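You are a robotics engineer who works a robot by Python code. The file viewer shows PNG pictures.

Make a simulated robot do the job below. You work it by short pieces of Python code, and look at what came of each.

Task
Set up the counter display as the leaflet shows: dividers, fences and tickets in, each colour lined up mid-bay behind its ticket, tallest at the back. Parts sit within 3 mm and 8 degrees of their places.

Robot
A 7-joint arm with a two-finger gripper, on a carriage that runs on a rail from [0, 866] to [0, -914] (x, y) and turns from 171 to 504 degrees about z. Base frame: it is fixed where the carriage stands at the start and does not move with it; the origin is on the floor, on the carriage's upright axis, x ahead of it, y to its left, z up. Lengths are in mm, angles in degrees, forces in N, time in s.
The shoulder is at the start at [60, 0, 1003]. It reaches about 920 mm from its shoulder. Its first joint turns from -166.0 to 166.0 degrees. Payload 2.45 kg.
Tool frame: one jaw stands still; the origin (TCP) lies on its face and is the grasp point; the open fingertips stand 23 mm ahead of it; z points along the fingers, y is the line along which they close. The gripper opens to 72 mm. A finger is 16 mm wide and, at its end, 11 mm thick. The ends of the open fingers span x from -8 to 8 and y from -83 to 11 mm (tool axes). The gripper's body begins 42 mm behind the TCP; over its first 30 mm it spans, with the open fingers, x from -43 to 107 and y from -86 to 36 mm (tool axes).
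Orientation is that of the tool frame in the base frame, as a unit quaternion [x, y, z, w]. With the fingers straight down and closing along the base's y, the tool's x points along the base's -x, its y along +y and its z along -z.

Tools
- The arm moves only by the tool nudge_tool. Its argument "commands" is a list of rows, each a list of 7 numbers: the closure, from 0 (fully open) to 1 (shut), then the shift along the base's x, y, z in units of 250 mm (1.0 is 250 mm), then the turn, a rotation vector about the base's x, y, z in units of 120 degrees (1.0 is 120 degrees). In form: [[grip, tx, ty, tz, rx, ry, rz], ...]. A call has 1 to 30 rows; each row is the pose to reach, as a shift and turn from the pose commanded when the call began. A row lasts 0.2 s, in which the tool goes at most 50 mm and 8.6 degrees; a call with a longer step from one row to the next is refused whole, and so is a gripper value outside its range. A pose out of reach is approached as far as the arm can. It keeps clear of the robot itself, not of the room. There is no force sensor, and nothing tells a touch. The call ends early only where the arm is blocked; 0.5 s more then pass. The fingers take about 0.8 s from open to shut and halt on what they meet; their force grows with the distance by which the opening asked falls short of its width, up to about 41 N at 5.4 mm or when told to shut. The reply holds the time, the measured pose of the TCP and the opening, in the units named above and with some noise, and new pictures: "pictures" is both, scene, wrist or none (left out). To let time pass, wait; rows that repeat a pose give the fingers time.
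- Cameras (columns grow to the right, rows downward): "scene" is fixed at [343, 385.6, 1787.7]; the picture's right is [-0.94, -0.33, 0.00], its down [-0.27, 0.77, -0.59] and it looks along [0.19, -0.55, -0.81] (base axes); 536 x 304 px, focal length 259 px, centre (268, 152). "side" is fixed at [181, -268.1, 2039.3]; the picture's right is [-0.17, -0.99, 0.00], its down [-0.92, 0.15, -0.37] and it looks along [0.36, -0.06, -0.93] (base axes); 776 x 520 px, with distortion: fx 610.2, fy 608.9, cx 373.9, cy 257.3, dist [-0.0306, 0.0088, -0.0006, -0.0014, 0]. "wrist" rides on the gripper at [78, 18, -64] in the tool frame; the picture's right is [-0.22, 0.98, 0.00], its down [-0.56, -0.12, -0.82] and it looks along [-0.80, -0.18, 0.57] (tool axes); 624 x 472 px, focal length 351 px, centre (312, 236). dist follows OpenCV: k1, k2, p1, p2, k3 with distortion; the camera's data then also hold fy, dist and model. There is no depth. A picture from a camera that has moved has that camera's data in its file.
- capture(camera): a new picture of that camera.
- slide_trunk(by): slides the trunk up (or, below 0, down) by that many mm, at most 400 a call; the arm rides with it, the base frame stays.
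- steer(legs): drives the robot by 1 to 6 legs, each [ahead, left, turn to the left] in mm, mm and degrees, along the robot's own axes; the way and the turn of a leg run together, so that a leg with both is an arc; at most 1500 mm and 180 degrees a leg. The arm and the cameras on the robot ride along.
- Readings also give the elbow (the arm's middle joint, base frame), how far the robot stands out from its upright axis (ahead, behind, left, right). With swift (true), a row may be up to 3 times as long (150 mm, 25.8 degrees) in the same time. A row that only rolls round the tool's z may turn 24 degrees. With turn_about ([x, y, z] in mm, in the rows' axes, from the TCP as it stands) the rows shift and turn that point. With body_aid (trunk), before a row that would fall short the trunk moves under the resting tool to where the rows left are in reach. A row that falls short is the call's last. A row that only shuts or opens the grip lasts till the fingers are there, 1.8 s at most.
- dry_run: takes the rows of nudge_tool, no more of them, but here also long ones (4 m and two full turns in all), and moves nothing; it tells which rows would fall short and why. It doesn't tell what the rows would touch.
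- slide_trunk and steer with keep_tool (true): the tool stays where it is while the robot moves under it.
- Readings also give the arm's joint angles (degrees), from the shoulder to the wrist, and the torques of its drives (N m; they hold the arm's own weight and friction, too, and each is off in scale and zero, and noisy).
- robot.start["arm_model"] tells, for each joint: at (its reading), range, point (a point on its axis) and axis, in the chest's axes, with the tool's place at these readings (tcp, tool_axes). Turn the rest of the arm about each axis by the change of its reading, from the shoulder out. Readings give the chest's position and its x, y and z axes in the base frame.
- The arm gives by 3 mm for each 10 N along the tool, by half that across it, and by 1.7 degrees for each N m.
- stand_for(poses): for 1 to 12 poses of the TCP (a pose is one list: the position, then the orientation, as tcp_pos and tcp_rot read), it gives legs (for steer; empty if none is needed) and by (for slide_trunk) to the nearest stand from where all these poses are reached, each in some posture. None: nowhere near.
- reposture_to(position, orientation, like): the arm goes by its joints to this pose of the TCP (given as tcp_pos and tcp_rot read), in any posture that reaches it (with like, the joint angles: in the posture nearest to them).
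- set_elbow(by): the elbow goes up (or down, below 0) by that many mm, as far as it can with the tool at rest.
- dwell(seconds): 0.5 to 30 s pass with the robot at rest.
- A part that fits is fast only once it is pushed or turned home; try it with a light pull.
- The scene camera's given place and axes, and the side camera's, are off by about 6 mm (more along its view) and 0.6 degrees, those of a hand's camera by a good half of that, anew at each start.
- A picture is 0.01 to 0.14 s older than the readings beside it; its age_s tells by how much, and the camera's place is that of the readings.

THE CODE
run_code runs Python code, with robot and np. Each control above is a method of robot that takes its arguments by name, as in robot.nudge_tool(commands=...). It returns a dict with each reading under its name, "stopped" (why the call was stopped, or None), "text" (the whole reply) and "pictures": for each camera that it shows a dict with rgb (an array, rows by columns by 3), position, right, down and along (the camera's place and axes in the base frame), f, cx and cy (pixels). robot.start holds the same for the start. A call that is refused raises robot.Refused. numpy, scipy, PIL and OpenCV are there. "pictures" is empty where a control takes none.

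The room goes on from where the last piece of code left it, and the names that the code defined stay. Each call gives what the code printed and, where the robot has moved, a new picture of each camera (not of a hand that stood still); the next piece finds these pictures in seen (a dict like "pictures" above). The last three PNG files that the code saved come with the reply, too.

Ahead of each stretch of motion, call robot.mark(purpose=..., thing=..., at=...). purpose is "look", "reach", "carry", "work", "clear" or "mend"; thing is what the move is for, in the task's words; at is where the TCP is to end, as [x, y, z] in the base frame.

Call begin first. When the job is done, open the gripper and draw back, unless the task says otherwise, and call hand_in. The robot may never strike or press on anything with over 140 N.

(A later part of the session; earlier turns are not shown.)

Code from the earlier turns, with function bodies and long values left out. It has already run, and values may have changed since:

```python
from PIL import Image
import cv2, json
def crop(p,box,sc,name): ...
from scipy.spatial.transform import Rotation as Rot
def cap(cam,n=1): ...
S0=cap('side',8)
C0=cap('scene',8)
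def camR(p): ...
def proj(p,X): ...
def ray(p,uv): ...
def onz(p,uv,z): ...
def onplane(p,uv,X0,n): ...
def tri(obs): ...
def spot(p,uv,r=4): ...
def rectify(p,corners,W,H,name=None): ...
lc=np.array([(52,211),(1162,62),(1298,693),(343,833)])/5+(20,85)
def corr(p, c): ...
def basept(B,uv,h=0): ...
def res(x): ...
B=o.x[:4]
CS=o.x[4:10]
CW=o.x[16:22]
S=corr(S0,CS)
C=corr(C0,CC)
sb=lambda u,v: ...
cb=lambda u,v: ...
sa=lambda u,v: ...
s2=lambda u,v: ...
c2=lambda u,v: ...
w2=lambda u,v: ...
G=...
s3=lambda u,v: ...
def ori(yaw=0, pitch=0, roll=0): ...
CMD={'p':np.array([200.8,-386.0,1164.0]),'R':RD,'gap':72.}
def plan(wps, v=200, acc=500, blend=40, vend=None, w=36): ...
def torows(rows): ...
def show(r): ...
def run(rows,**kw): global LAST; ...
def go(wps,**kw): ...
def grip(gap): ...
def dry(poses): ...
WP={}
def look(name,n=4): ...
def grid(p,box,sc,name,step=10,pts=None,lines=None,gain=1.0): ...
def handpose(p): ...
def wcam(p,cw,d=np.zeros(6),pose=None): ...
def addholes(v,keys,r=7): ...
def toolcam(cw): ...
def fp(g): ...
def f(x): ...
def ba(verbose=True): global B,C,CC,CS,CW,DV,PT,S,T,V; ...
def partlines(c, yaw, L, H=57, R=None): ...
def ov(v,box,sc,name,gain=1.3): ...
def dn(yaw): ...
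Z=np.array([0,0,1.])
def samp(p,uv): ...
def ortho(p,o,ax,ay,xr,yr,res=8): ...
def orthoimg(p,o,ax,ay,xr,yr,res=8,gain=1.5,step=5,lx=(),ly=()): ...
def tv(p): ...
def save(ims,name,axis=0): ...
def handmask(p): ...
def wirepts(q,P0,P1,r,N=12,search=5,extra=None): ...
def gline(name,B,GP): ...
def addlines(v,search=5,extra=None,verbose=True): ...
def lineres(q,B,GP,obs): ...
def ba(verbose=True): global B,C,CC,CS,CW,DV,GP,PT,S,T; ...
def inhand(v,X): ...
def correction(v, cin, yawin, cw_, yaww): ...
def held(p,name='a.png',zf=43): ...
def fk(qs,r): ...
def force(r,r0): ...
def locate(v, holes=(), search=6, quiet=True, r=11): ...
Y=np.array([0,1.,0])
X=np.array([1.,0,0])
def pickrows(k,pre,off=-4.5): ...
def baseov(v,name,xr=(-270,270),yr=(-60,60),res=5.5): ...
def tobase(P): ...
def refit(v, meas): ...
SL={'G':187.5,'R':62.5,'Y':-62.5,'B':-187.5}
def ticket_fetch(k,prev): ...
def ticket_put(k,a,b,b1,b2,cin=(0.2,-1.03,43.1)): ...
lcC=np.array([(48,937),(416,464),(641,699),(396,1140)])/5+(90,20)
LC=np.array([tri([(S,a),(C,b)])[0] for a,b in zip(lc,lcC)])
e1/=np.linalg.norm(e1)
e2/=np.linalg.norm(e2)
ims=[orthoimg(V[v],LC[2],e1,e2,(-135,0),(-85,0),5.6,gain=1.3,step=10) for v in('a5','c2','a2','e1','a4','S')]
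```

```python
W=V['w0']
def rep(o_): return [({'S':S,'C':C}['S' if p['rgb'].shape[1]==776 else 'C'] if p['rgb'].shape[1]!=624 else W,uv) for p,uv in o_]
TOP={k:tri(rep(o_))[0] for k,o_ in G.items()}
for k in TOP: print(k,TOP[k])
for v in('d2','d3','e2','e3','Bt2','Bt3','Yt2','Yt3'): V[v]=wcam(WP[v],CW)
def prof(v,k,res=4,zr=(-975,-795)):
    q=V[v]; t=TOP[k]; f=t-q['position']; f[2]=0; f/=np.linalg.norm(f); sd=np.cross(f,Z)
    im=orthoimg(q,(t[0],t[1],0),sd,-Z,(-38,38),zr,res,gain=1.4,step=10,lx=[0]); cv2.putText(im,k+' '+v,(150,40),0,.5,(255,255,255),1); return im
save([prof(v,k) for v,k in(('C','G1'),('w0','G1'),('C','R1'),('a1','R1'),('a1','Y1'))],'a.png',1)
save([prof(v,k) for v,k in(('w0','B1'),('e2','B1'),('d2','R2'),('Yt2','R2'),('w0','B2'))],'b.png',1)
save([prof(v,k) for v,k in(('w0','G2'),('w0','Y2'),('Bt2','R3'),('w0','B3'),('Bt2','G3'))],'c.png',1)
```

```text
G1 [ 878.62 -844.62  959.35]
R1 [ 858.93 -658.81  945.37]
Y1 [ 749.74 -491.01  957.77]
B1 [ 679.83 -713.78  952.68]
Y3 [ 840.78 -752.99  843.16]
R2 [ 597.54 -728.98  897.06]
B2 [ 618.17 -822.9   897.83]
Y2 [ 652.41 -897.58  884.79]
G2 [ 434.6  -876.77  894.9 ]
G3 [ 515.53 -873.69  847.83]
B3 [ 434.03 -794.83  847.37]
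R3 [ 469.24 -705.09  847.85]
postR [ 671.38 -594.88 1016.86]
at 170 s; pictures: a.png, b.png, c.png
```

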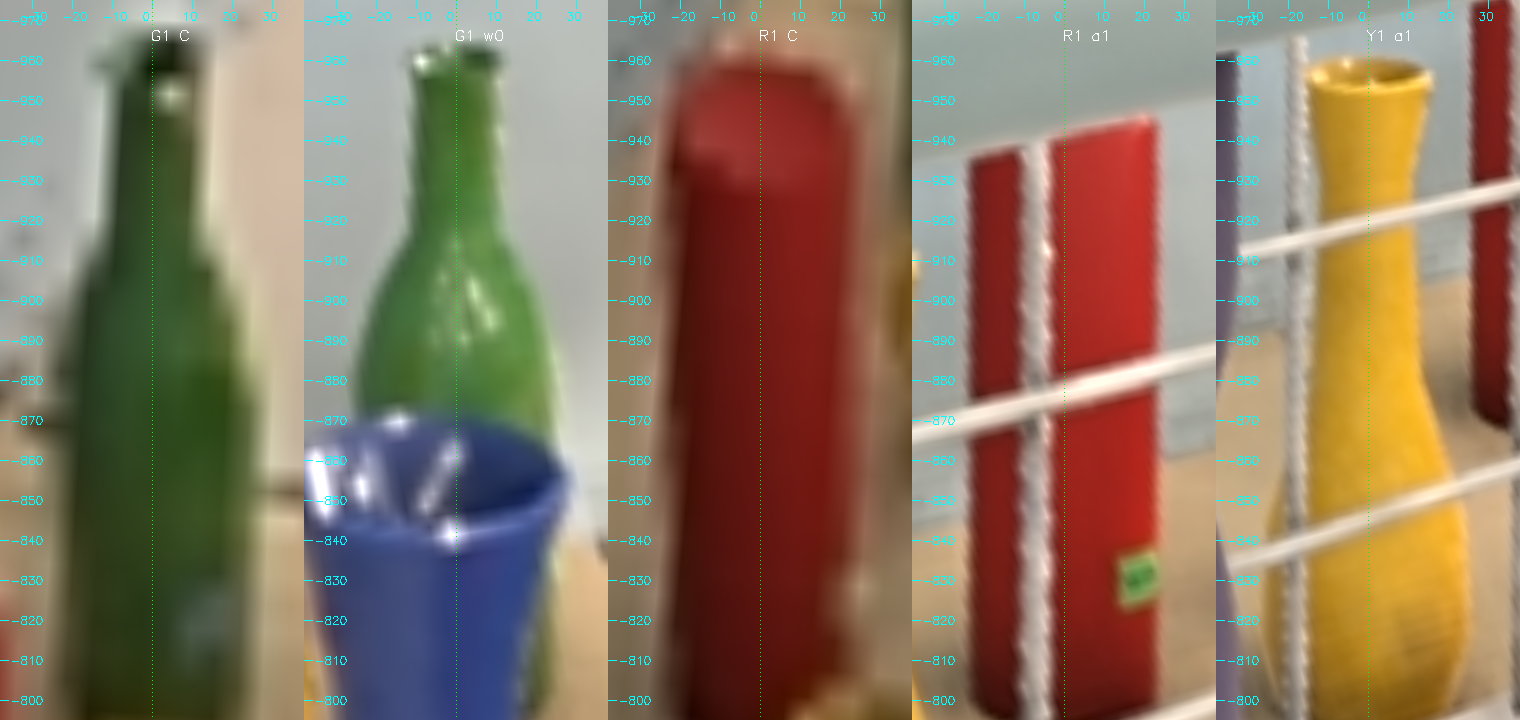

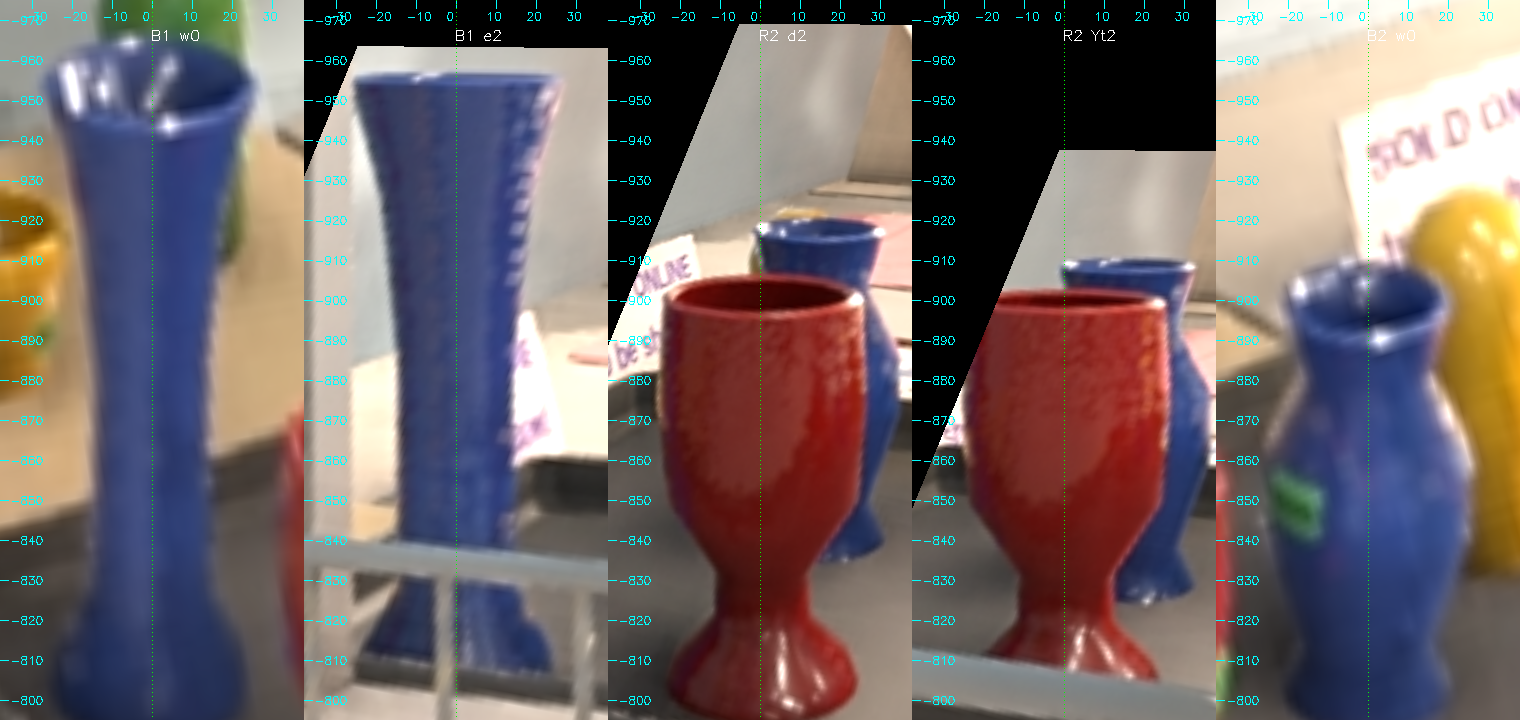

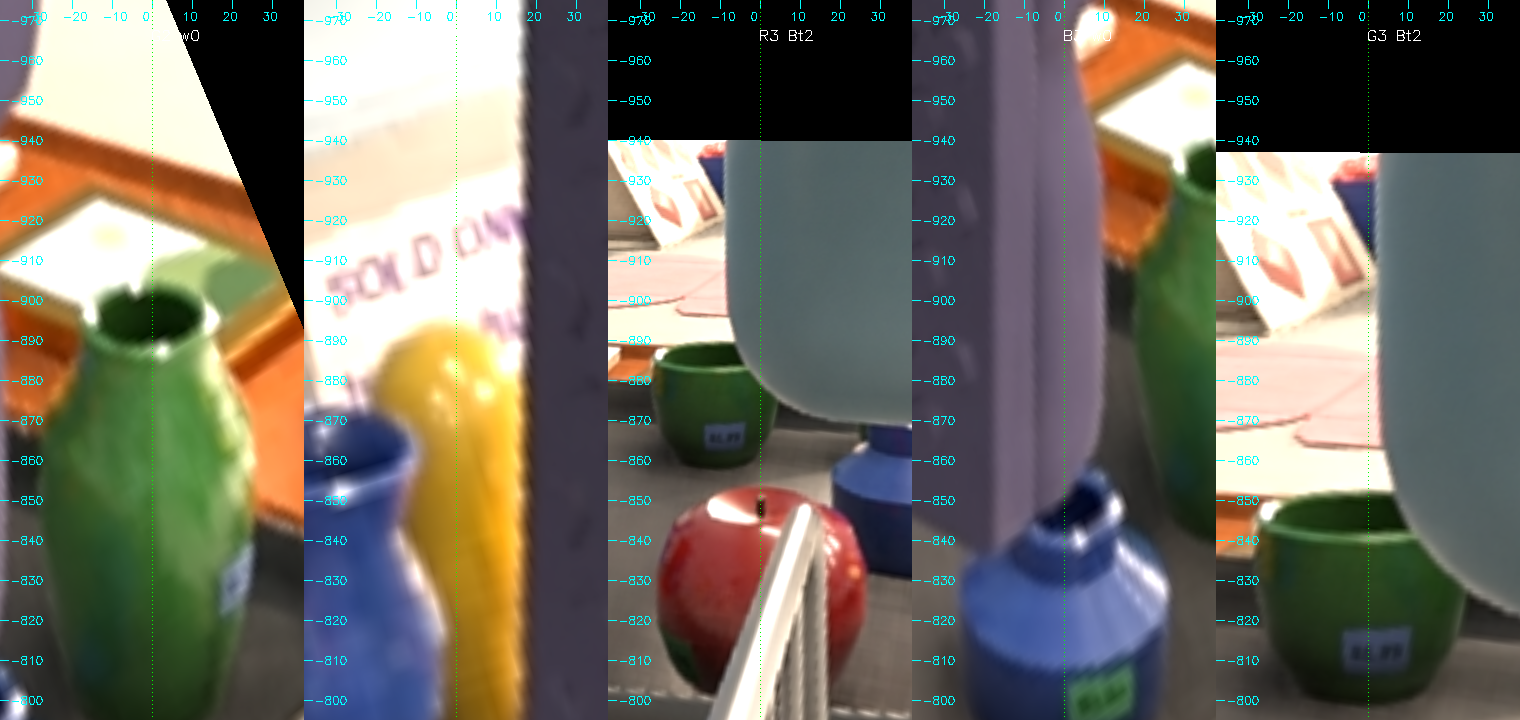

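```python
ZC,ZT=803.7,806.5
PROF={ # (height above its foot, radius)
'G1':[(0,24),(75,26),(95,21),(112,11.5),(152,11),(157,13)],'R1':[(0,24),(141.5,24)],'Y1':[(0,17),(25,26),(50,22),(85,13.5),(120,11.5),(154,15.5)],
'B1':[(0,24),(20,15.5),(60,14),(110,17),(148,26)],'R2':[(0,24),(18,11),(28,13),(48,24),(70,25.5),(94,25)],'B2':[(0,21),(12,17),(48,26.5),(76,16),(93,20)],
'Y2':[(0,24),(62,20),(76,15),(84,3)],'G2':[(0,18),(40,27),(60,25),(89,16)],'R3':[(0,12),(10,22),(25,26),(40,22),(47,14)],'B3':[(0,24),(22,26),(34,13),(43,13)],'G3':[(0,18),(25,27),(43,27)],'Y3':[(0,18),(33,23),(41,26)]}
POS={k:np.r_[TOP[k][:2],ZC if k in('G1','R1','Y1','Y3') else ZT] for k in PROF}
ex,ey=dn(B[3]); ROW={'1':179.,'2':113.,'3':47.}
DEST={k:basept(B,(ROW[k[1]],SL[k[0]])) for k in PROF}
def objpts(k,pos):
    h,r=np.array(PROF[k],float).T; hs=np.linspace(0,h[-1],int(h[-1]/5)+2); a=np.linspace(0,2*np.pi,24,endpoint=False)
    P=[np.c_[np.cos(a)*rr,np.sin(a)*rr,np.full(24,hh)] for hh,rr in zip(hs,np.interp(hs,h,r))]+[np.c_[np.cos(a)*r[-1]/2,np.sin(a)*r[-1]/2,np.full(24,h[-1])]]
    return np.vstack(P)+pos
def boxpts(xr,yr,zr,st=5,base=True):
    g=[np.linspace(a,b,max(2,int((b-a)/st)+1)) for a,b in(xr,yr,zr)]; P=np.stack(np.meshgrid(*g),-1).reshape(-1,3)
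    return B[:3]+P[:,:1]*ex+P[:,1:2]*ey+P[:,2:]*Z if base else P
FIX={'grid':np.vstack([boxpts((225.5,232.5),(-240,240),(0,180),6)]+[boxpts((220,240),(s*250-10,s*250+10),(0,182)) for s in(1,-1)]),
'div':np.vstack([boxpts((21.5,207.5),(y-2.3,y+2.3),(0,61.5),4) for y in(-125,0,125)]),'fence':boxpts((-1.8,2.7),(-248,248),(0,61.5),4),
'tickets':np.vstack([boxpts((-34,-30),(y-30,y+30),(0,24)) for y in SL.values()]),'wall':boxpts((960,961),(-1100,0),(800,1400),15,False),
'leaflet':np.array([LC[2]+e1*a+e2*b for a in range(-420,1,15) for b in range(-300,1,15)]),'sign':boxpts((735,790),(-1090,-950),(800,890),10,False)}
def boxd(P,lo,hi):
    q=np.maximum(np.array(lo)-P,P-np.array(hi)); return np.linalg.norm(np.maximum(q,0),axis=1)+np.minimum(q.max(1),0)
def segd(P,a,b): t=np.clip((P-a)@(b-a)/((b-a)@(b-a)),0,1); return np.linalg.norm(P-a-t[:,None]*(b-a),axis=1)
SH=np.array([60,-590,1100.])
def clear(rows,target=None,carry=None,pos=None,show=14):
    # carry: (name, foot centre in tool frame, axis in tool frame)
    pos=pos or POS; obs=dict(FIX); obs.update({k:objpts(k,pos[k]) for k in pos if not(carry and k==carry[0])}); best={}; reach=0
    for p,R,g in rows:
        w=p-181.6*R.apply(Z); L=np.linalg.norm(w-SH); reach=max(reach,L); u=(w-SH)/L; a=(407.7**2-326.4**2+L*L)/(2*L); up=Z-u*u[2]; up/=np.linalg.norm(up); el=SH+a*u+up*np.sqrt(max(407.7**2-a*a,0))
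        for k,P in obs.items():
            Q=R.inv().apply(P-p); D={'body':boxd(Q,(-43,-86,-95),(107,36,-42)),'wrist':segd(P,p-127*R.apply(Z),w)-62,'fore':segd(P,w,el)-55}
            if k!=target: D['fing']=np.minimum(boxd(Q,(-8,0,-42),(8,14,23)),boxd(Q,(-8,-g-14,-42),(8,-g,23)))
            if carry:
                h,r=np.array(PROF[carry[0]],float).T; dd=Q-carry[1]; s_=dd@carry[2]; rad=np.linalg.norm(dd-s_[:,None]*carry[2],axis=1)-np.interp(s_,h,r)
                D['held']=np.hypot(np.maximum(rad,0),np.maximum(np.maximum(-s_,s_-h[-1]),0))
            for n_,v in D.items(): best[(k,n_)]=min(best.get((k,n_),1e9),v.min())
    print('  reach %.0f'%reach,'; '.join('%s-%s %.0f'%(*k,v) for k,v in sorted(best.items(),key=lambda x:x[1]) if v<(show if k[1] in('fing','body','held') else 30)))
# contact height, radius, pad coordinate, pitch, yaw at pick, yaw at place
GRIP={'R1':(122,24,2,35,6,6),'G1':(133,11.2,3,55,-14,4),'Y1':(152,15.5,2,0,92,60),'B1':(146,26,2,15,0,0),
'R2':(80,25.3,6,18,-8,0),'B2':(91,20,8,18,-15,0),'Y2':(55,20.5,15,18,-20,0),'G2':(45,27,15,15,-15,0),
'R3':(25,26,15,17,-10,0),'B3':(20,26,16,17,-15,0),'G3':(38,27,8,17,-20,0),'Y3':(39,26,10,28,-10,0)}
def gpose(k,pos,yaw):
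    hc,r,s_,pt=GRIP[k][:4]; R=ori(yaw,pt); return pos+hc*Z+R.apply([0,r,-s_]),R
pos=dict(POS)
for k in GRIP:
    print(k); p,R=gpose(k,pos[k],GRIP[k][4]); gp=min(72,2*GRIP[k][1]+14); clear([(p+R.apply([0,3,0])+z*Z,R,gp) for z in(0,20,40)],k,pos=pos)
    pos[k]=DEST[k]; p,R=gpose(k,pos[k],GRIP[k][5]); clear([(p+R.apply([0,o_,0])+z*Z,R,gp) for z,o_ in((0,0),(0,3),(20,3),(40,3))],k,pos=pos)
print(onz(S,sa(700,197),ZC),onz(S,np.array([400+925/4,80+365/4]),ZC),onz(S,np.array([400+1145/4,80+345/4]),ZC))
```

```text
R1
  reach 694 
  reach 559 
G1
  reach 708 
  reach 599 div-body 10
Y1
  reach 683 grid-wrist 29
  reach 587 grid-fing 5
B1
  reach 584 
  reach 529 
R2
  reach 496 
  reach 552 div-fing 7
B2
  reach 544 
  reach 445 
Y2
  reach 607 
  reach 480 div-fing 12
G2
  reach 417 G2-body 10
  reach 642 div-fing 5; G2-body 10; fence-body 11
R3
  reach 375 
  reach 504 div-fing 6; fence-body 8
B3
  reach 373 
  reach 384 fence-body 4; div-body 11
G3
  reach 482 
  reach 597 div-fing 5; fence-body 13
Y3
  reach 713 
  reach 403 div-fing 6; fence-body 9
[ 980.92 -719.27  803.7 ] [ 778.87 -972.05  803.7 ] [  771.41 -1105.08   803.7 ]
at 170 s; pictures: none, as the robot has not moved
```

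```python
s=CMD['p'].copy(); s[2]=866.6
robot.mark(purpose='clear',thing='yellow ticket',at=(s+np.array([2,0,125])).round(1).tolist())
run([(s,CMD['R'],18)])
go([(s+2.5*X+10*Z,None,18,70),(s+2*X+30*Z,None,22)],blend=6)
robot.mark(purpose='reach',thing='tall red candle',at=gpose('R1',POS['R1'],6)[0].round(1).tolist())
r=robot.slide_trunk(by=min(95,LAST['trunk travel left (down, up)'][1]-3)); print(r['text'])
r=robot.steer(legs=[[0,-590,0]],keep_tool=True); print(r['text']); LAST=r
```

```text
t 170.7 tcp [410.0, -407.0, 867.4] err [-0.27 -0.89  0.8 ] rot err [ 0.16 -0.16 -0.  ] gap 17.8 stopped None
   q [47.7, 42.5, -2.2, 98.4, -9.4, 45.3, 27.1] tau [-0.25, -25.23, -0.47, -5.86, 0.0, 0.0, 0.06] elbow [262.3, -226.6, 1276.2]
t 174.7 tcp [412.5, -406.2, 897.4] err [ 0.23 -0.09  0.8 ] rot err [-0.   -0.16 -0.  ] gap 21.9 stopped None
   q [47.2, 39.9, -2.7, 97.3, -10.5, 49.7, 26.0] tau [0.03, -24.85, -0.18, -5.98, -0.12, 0.07, 0.0] elbow [256.8, -212.8, 1286.6]
time_s: 176.4
tcp_pos: [412.6, -407.5, 991.0]
tcp_rot: [0.708, 0.706, 0.001, 0.001]
finger_gap: 21.9
joint angles: [48.1, 39.9, -1.5, 97.4, -11.6, 49.6, 26.9]
joint torques: [-0.57, -25.09, -0.18, -6.59, -0.16, 0.12, -0.02]
elbow: [253.0, -213.1, 1386.3]
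trunk travel left (down, up): [-581.0, 9.0]
robot x, y, heading: [2.5, -0.1, -0.1]
stands out: [475.0, 228.0, 1076.0, 1124.0]
chest position: [0.1, 0.2, 1099.1]
chest axes: [[1.0, 0.0, 0.0], [0.0, 1.0, -0.0001], [0.0, 0.0001, 1.0]]
time_s: 188.7
tcp_pos: [411.7, -402.0, 992.8]
tcp_rot: [0.706, 0.708, 0.0, 0.002]
finger_gap: 21.9
joint angles: [-31.5, 26.5, -4.9, 126.3, -3.6, 31.6, 105.2]
joint torques: [-0.79, -17.62, 0.08, -4.77, 0.1, 0.12, 0.06]
elbow: [243.9, -475.9, 1444.5]
trunk travel left (down, up): [-581.0, 9.0]
robot x, y, heading: [2.8, -588.0, 0.3]
stands out: [472.0, 228.0, 1664.0, 537.0]
chest position: [0.7, -587.9, 1097.2]
chest axes: [[1.0, 0.0037, 0.0], [-0.0037, 1.0, 0.0], [0.0, 0.0, 1.0]]
at 189 s; pictures: scene, wrist, side
```

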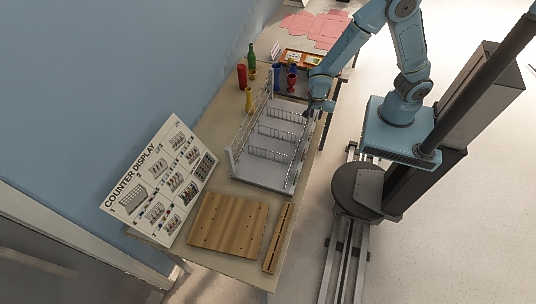

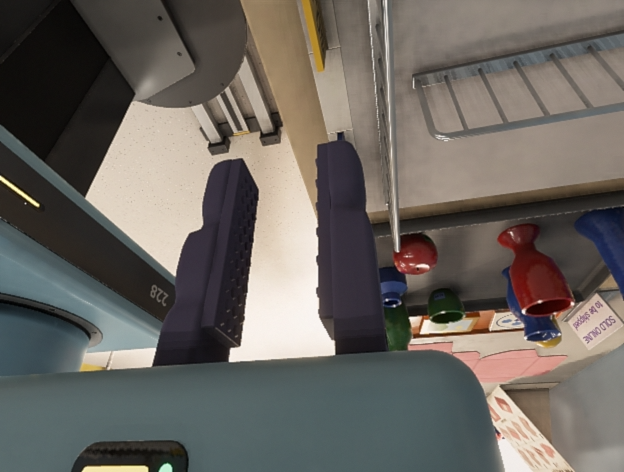

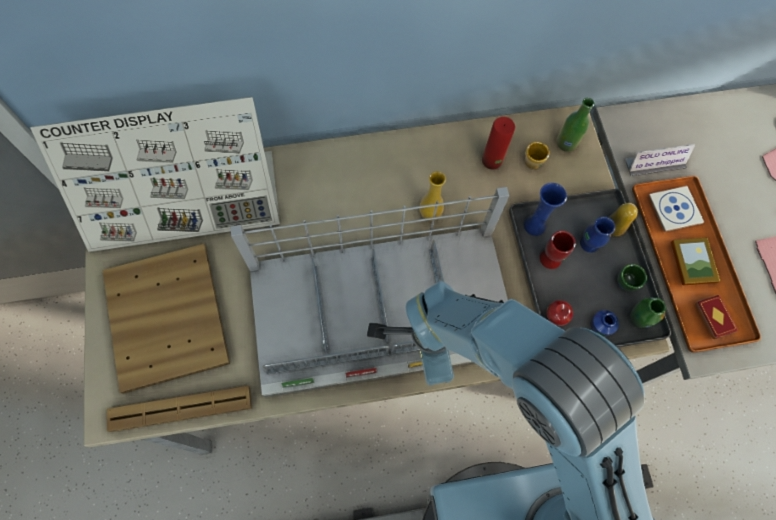

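```python
p=look('g0'); t,R=handpose(p); print(t,np.degrees((R*ori(-90).inv()).as_rotvec()))
CMD.update(p=t.copy(),R=Rot.from_euler('z',np.degrees((R*ori(-90).inv()).as_rotvec())[2],degrees=True)*ori(-90)); p['cmd']=dict(CMD); V['g0']=wcam(p,CW)
SH=np.array([60.7,-587.8,1097.])
baseov('g0','b.png',(60,270),(-70,50),7)
GRIP['Y1']=(152,15.5,2,0,92,15); GRIP['R3']=(25,26,15,13,-10,0); GRIP['B3']=(20,26,17,11,-15,0)
NAME={'G1':'tall green bottle','R1':'tall red candle','Y1':'tall yellow vase','B1':'tall blue vase','R2':'red goblet','B2':'middle blue vase','Y2':'middle yellow figure','G2':'middle green vase','R3':'red apple','B3':'small blue pot','G3':'small green bowl','Y3':'small yellow pot'}
def opening(k): return min(72,2*GRIP[k][1]+16)
def lookpose(k,back=62):
    p,R=gpose(k,POS[k],GRIP[k][4]); return p+R.apply([0,5,-back]),R
def check(rows,**kw):
    print('rows',len(rows)); clear(rows,**kw); sub=rows[::max(1,-(-len(rows)//29))]+[rows[-1]]; print(robot.dry_run(commands=torows(sub))['text'])
lp,lR=lookpose('B1')
rows=plan([((520,-610,1025),ori(-35,8),50),(lp,lR,opening('B1'))],v=220,blend=100,w=40); check(rows)
```

```text
[ 412.49 -402.29  992.82] [-0.13 -0.12  0.11]
rows 14
  reach 571 
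every row is in reach
at 189 s; pictures: scene, wrist, side, b.png
```

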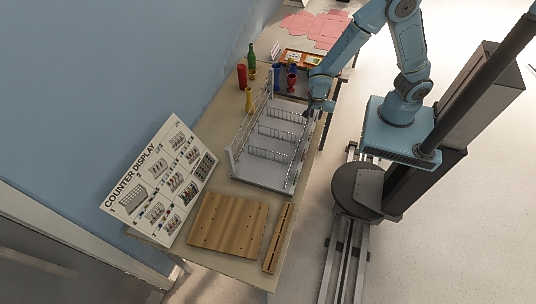

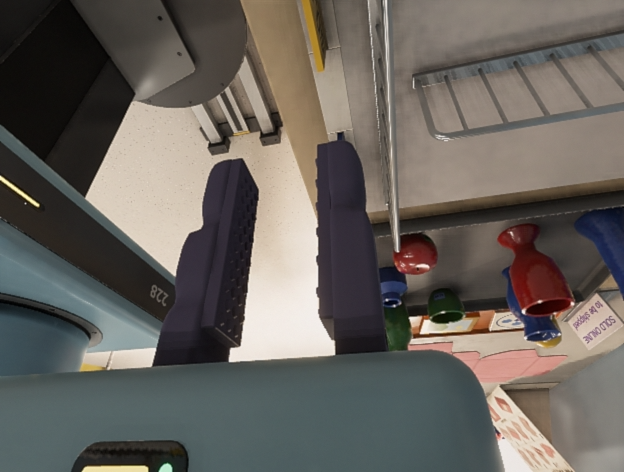

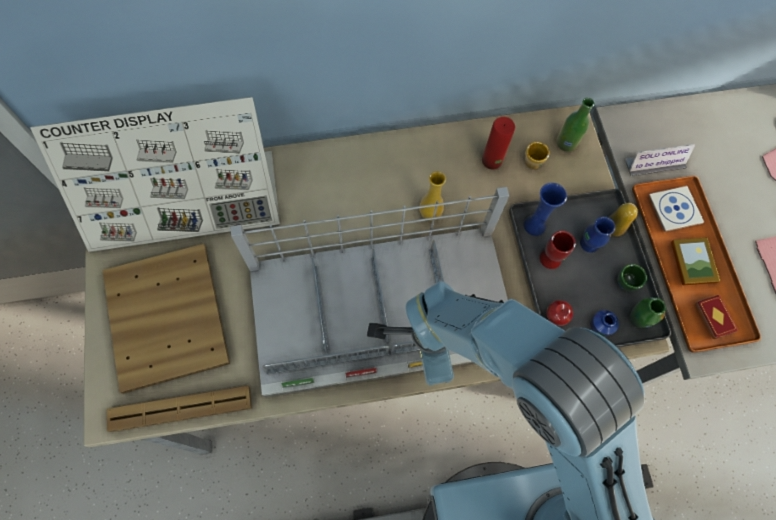

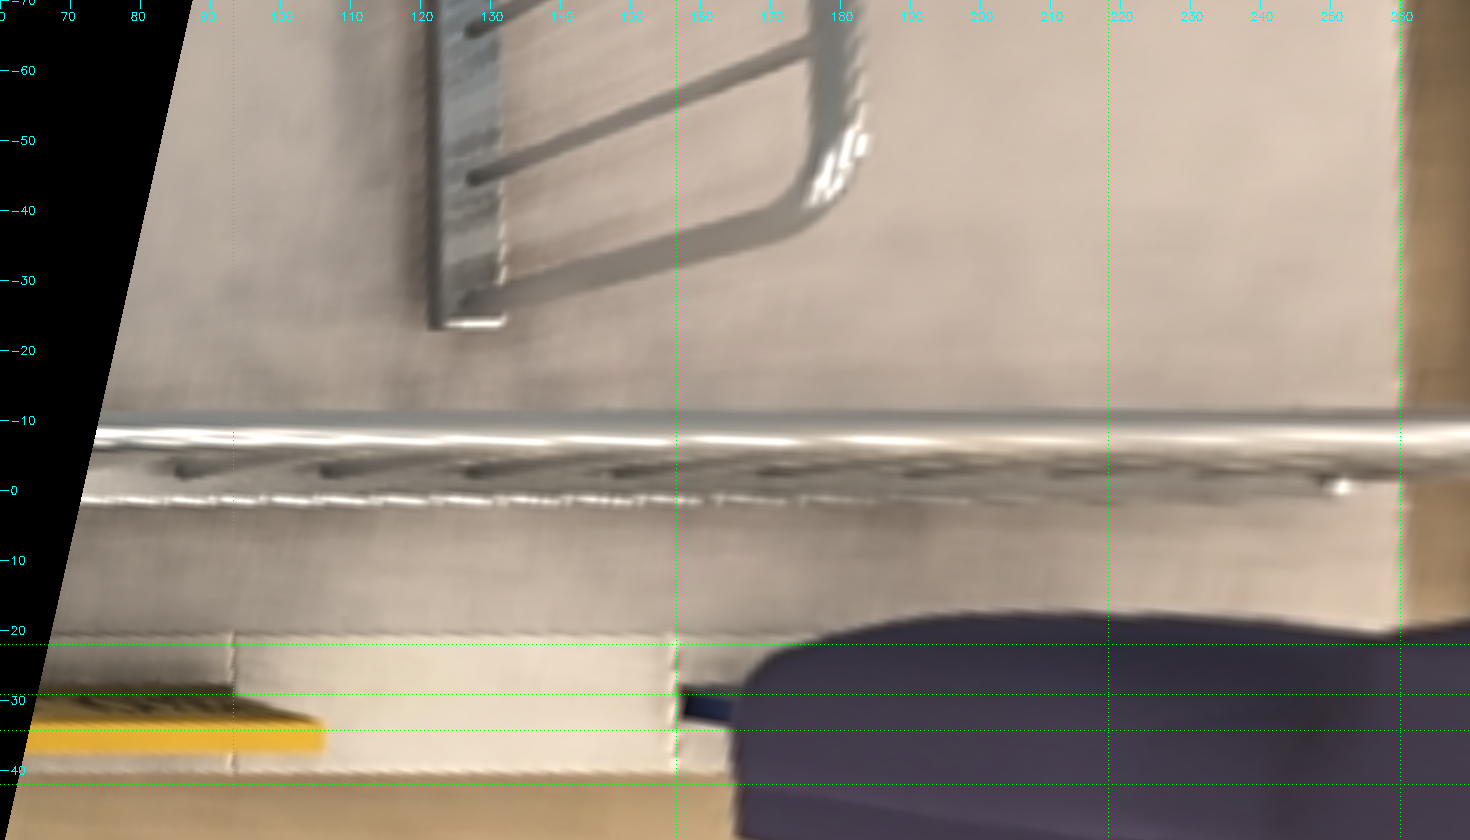

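```python
for k in DEST: DEST[k]=DEST[k]+np.array([0.9,0.3,0])
def rings(q,k,pos,hs=None):
    a=np.linspace(0,2*np.pi,48); return [proj(q,pos+np.c_[np.cos(a)*r,np.sin(a)*r,np.full(48,h)]) for h,r in PROF[k] if hs is None or h in hs]
def rimview(k,v,name='a.png',z=None):
    z=z or POS[k][2]+PROF[k][-1][0]; r=PROF[k][-1][1]; ims=[]
    for q in(V[v],S):
        im=orthoimg(q,(POS[k][0],POS[k][1],z),-Y,-X,(-38,38),(-38,38),10,gain=1.5,step=5,lx=[0],ly=[0]); cv2.circle(im,(380,380),int(r*10),(0,255,0),1); ims.append(im)
    save(ims,name,1)
def arrive(k,rows):
    robot.mark(purpose='reach',thing=NAME[k],at=gpose(k,POS[k],GRIP[k][4])[0].round(1).tolist())
    run(rows); v=k+'_1'; p=look(v); V[v]=wcam(p,CW); rimview(k,v); grid(p,(100,0,450,330),3,'b.png',step=0,lines=rings(V[v],k,POS[k]),gain=1.3)
arrive('B1',rows)
```

```text
t 192.3 tcp [663.4, -684.1, 1014.6] err [ 0.14 -1.32  0.28] rot err [ 0.1  -0.17  0.13] gap 68.0 stopped None
   q [22.7, 42.9, 20.0, 90.6, -29.7, 40.1, -5.3] tau [-0.42, -25.43, 2.33, -7.31, -0.14, -0.21, -0.02] elbow [345.9, -690.7, 1370.9]
at 192 s; pictures: scene, wrist, side, a.png, b.png
```

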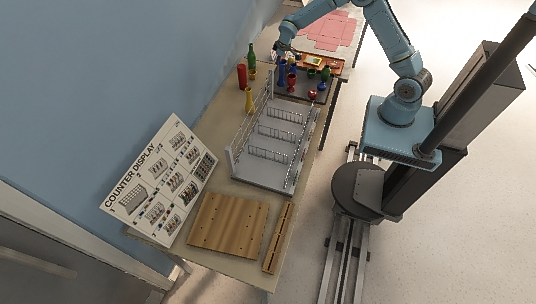

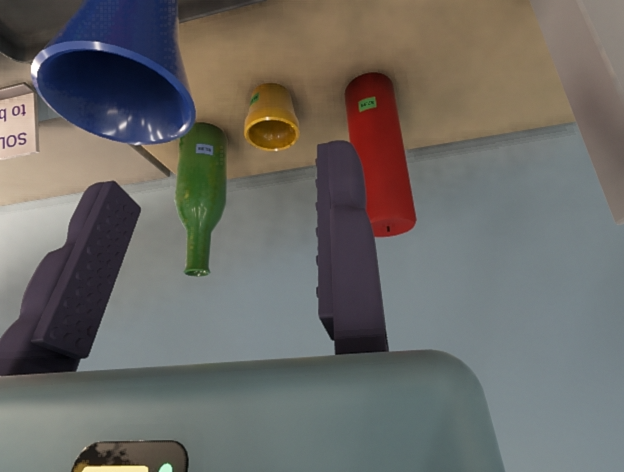

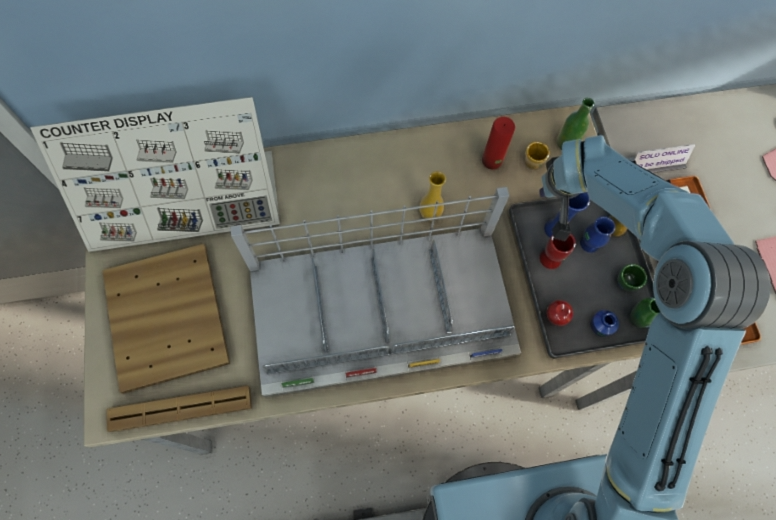

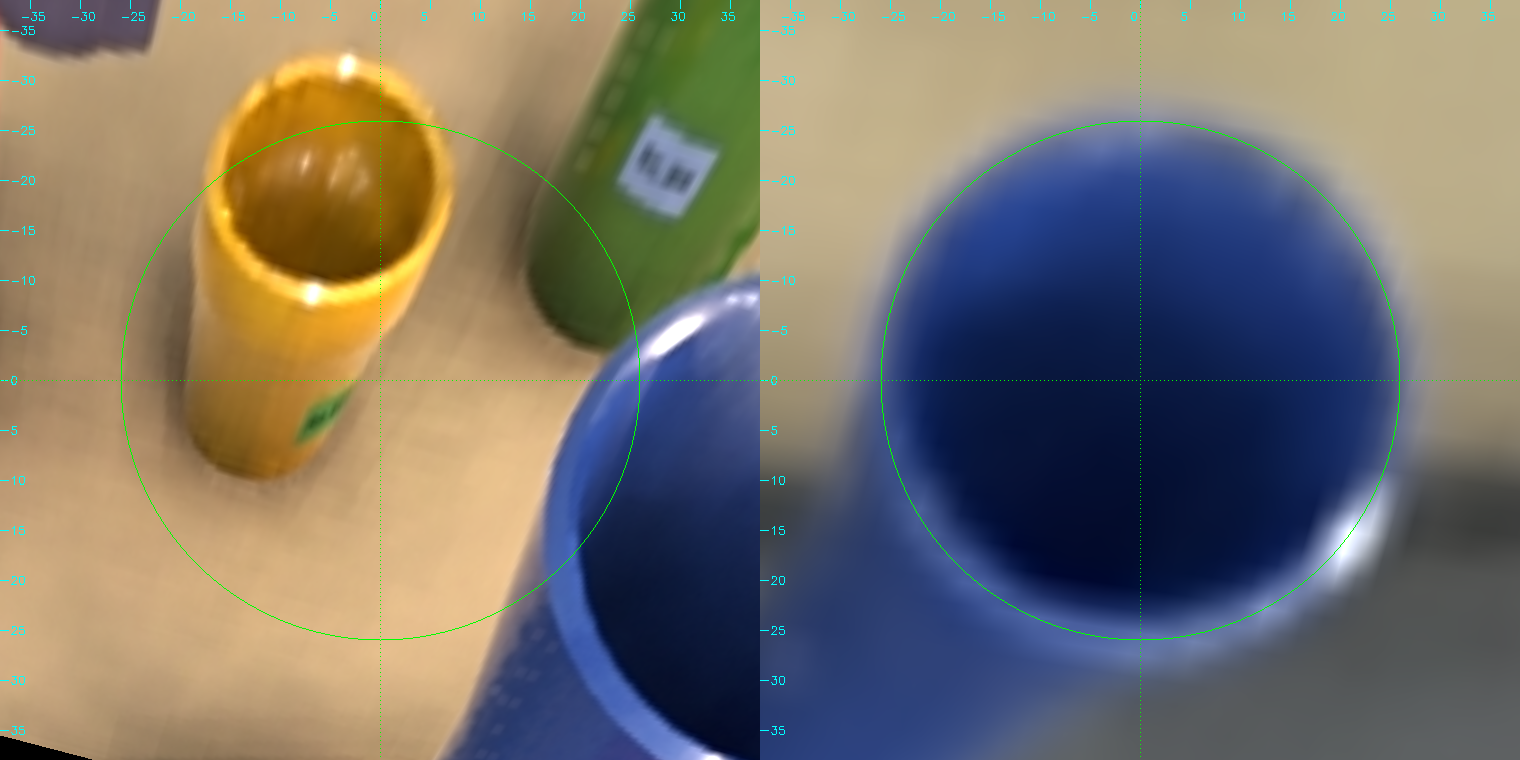

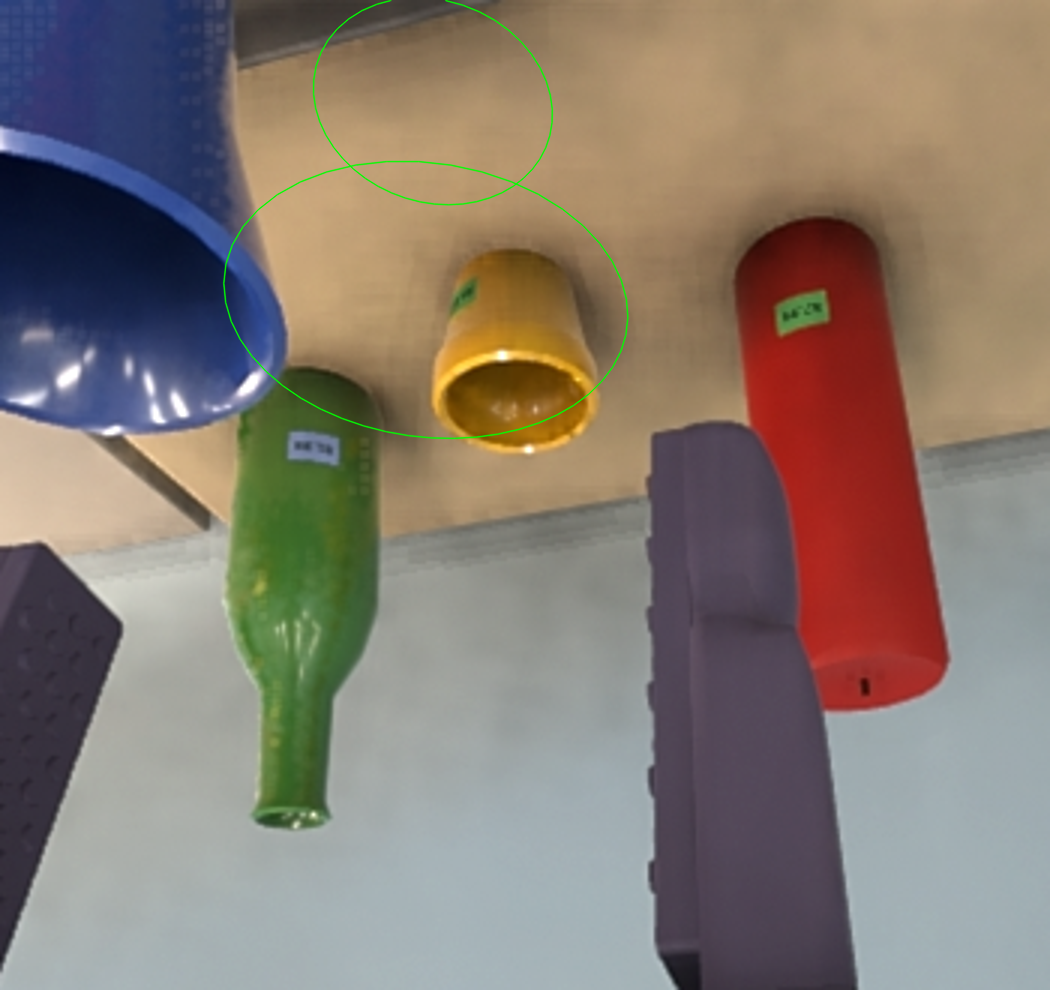

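```python
Sn=cap('side',6); Cn=cap('scene',6); p=look('B1_1b'); V['B1_1b']=wcam(p,CW)
f=lambda p,box,sc:np.array(Image.fromarray(p['rgb']).crop(box).resize((int((box[2]-box[0])*sc),int((box[3]-box[1])*sc)),Image.BICUBIC))
save([f(S0,(490,130,670,290),4.3),f(Sn,(490,130,670,290),4.3)],'a.png',1)
save([f(C0,(235,25,330,110),8),f(Cn,(235,25,330,110),8)],'b.png',1)
q=V['B1_1b']; grid(p,(0,0,624,330),2.5,'c.png',step=0,lines=[l for k in('B1','G1','R1','Y3') for l in rings(q,k,POS[k])],gain=1.2)
print(V['B1_1']['position'],q['position'],p['age_s'])
```

```text
[ 573.07 -668.52 1052.19] [ 573.07 -668.52 1052.19] 0.038
at 192 s; pictures: a.png, b.png, c.png
```

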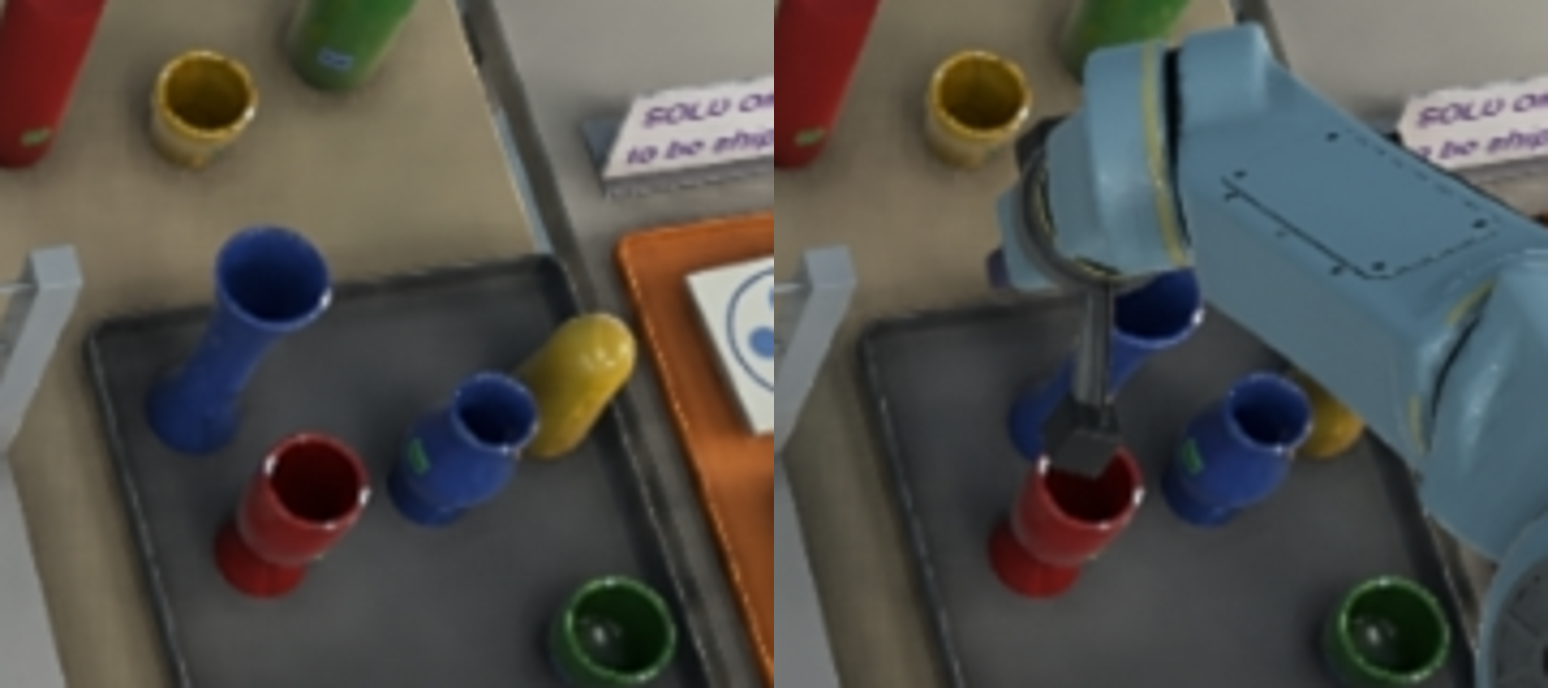

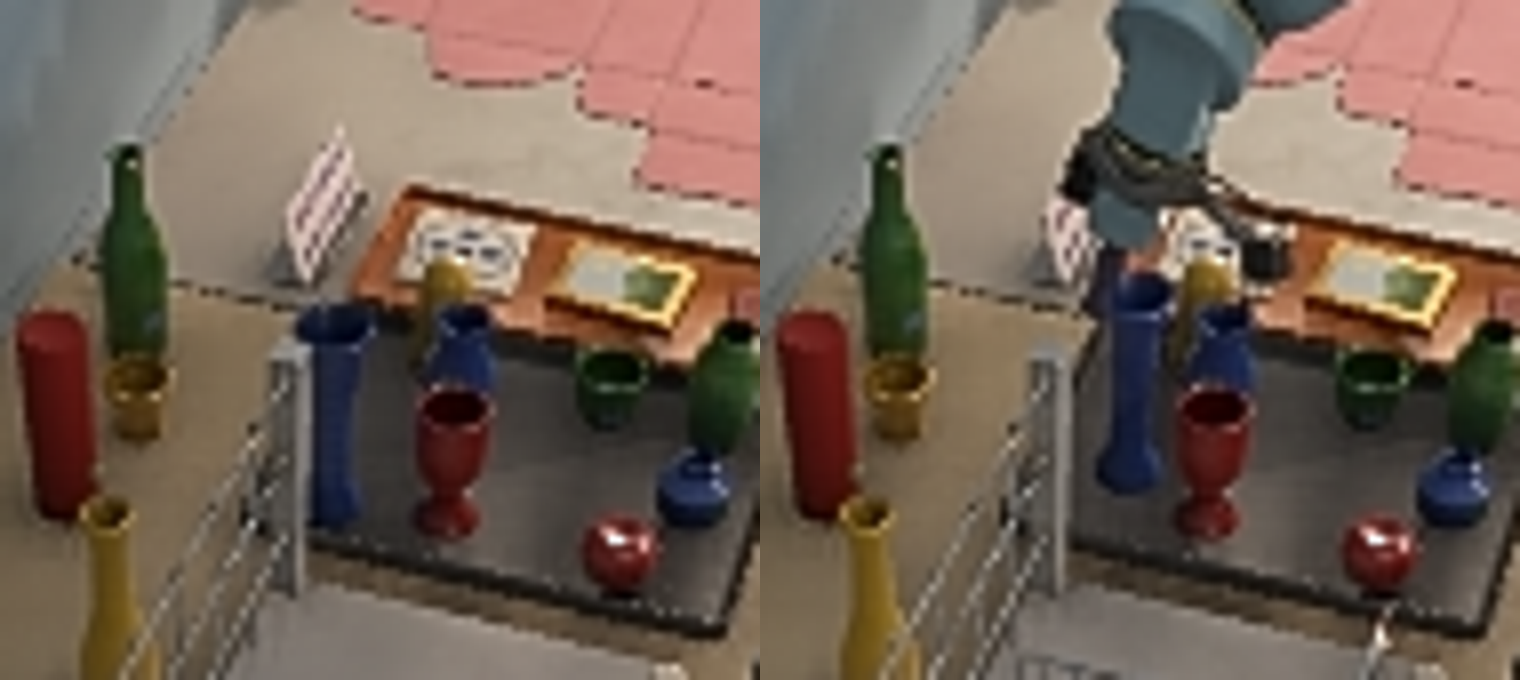

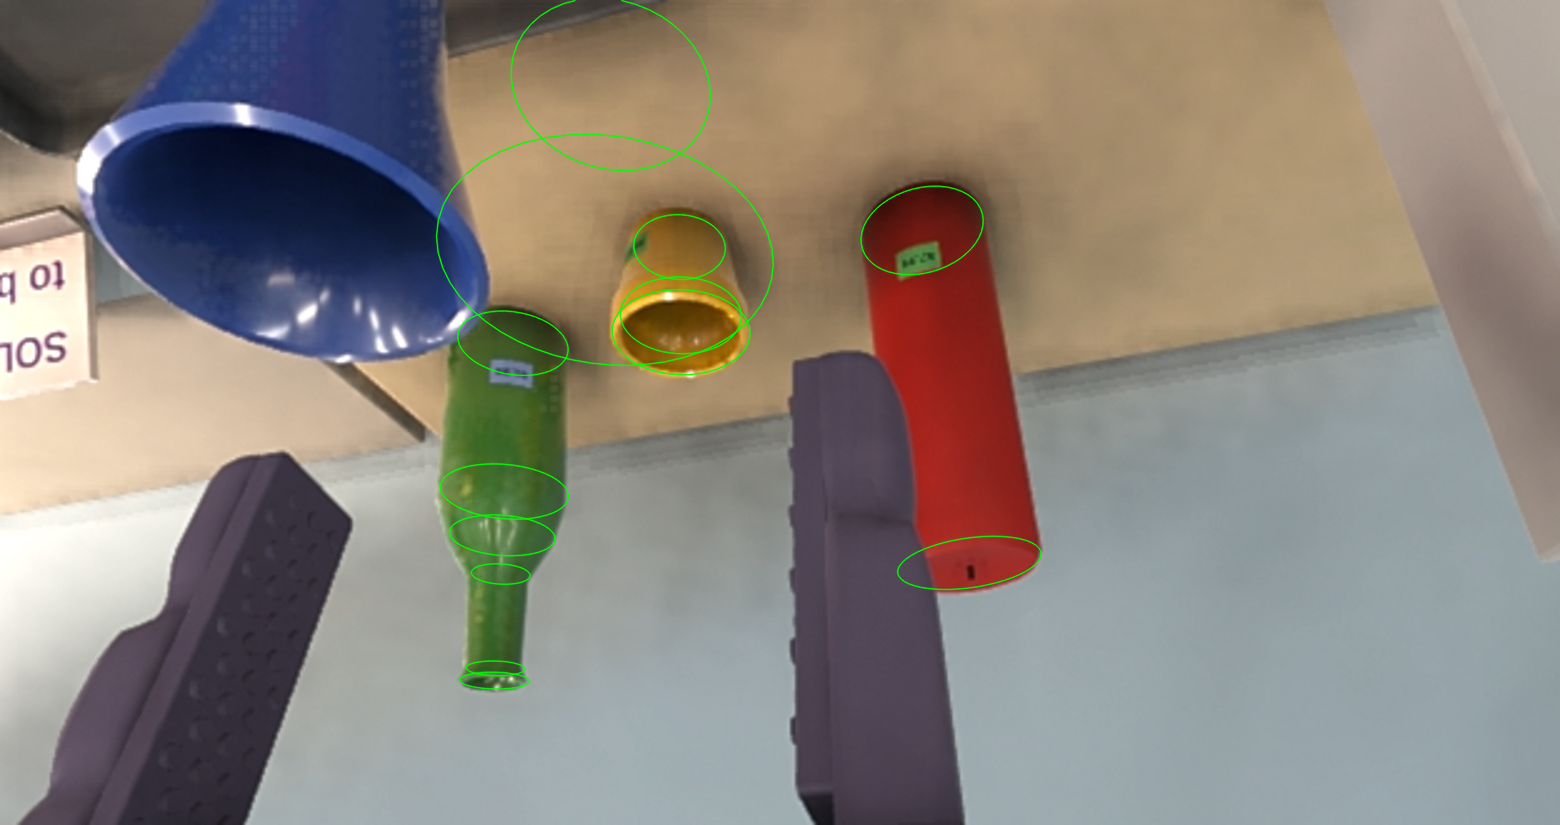

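```python
POS['B1']=POS['B1']+np.array([-15,-43,0])
Sq=corr(Sn,CS); ims=[]
for q in(V['B1_1b'],Sq):
    im=orthoimg(q,(POS['B1'][0],POS['B1'][1],954.5),-Y,-X,(-38,38),(-38,38),10,gain=1.5,step=5,lx=[0],ly=[0]); cv2.circle(im,(380,380),265,(0,255,0),1); ims.append(im)
save(ims,'a.png',1)
grid(Sq,(520,180,620,270),10,'b.png',step=0,lines=rings(Sq,'B1',POS['B1'],(0,148)),gain=1.4)
```

```text
at 192 s; pictures: a.png, b.png
```

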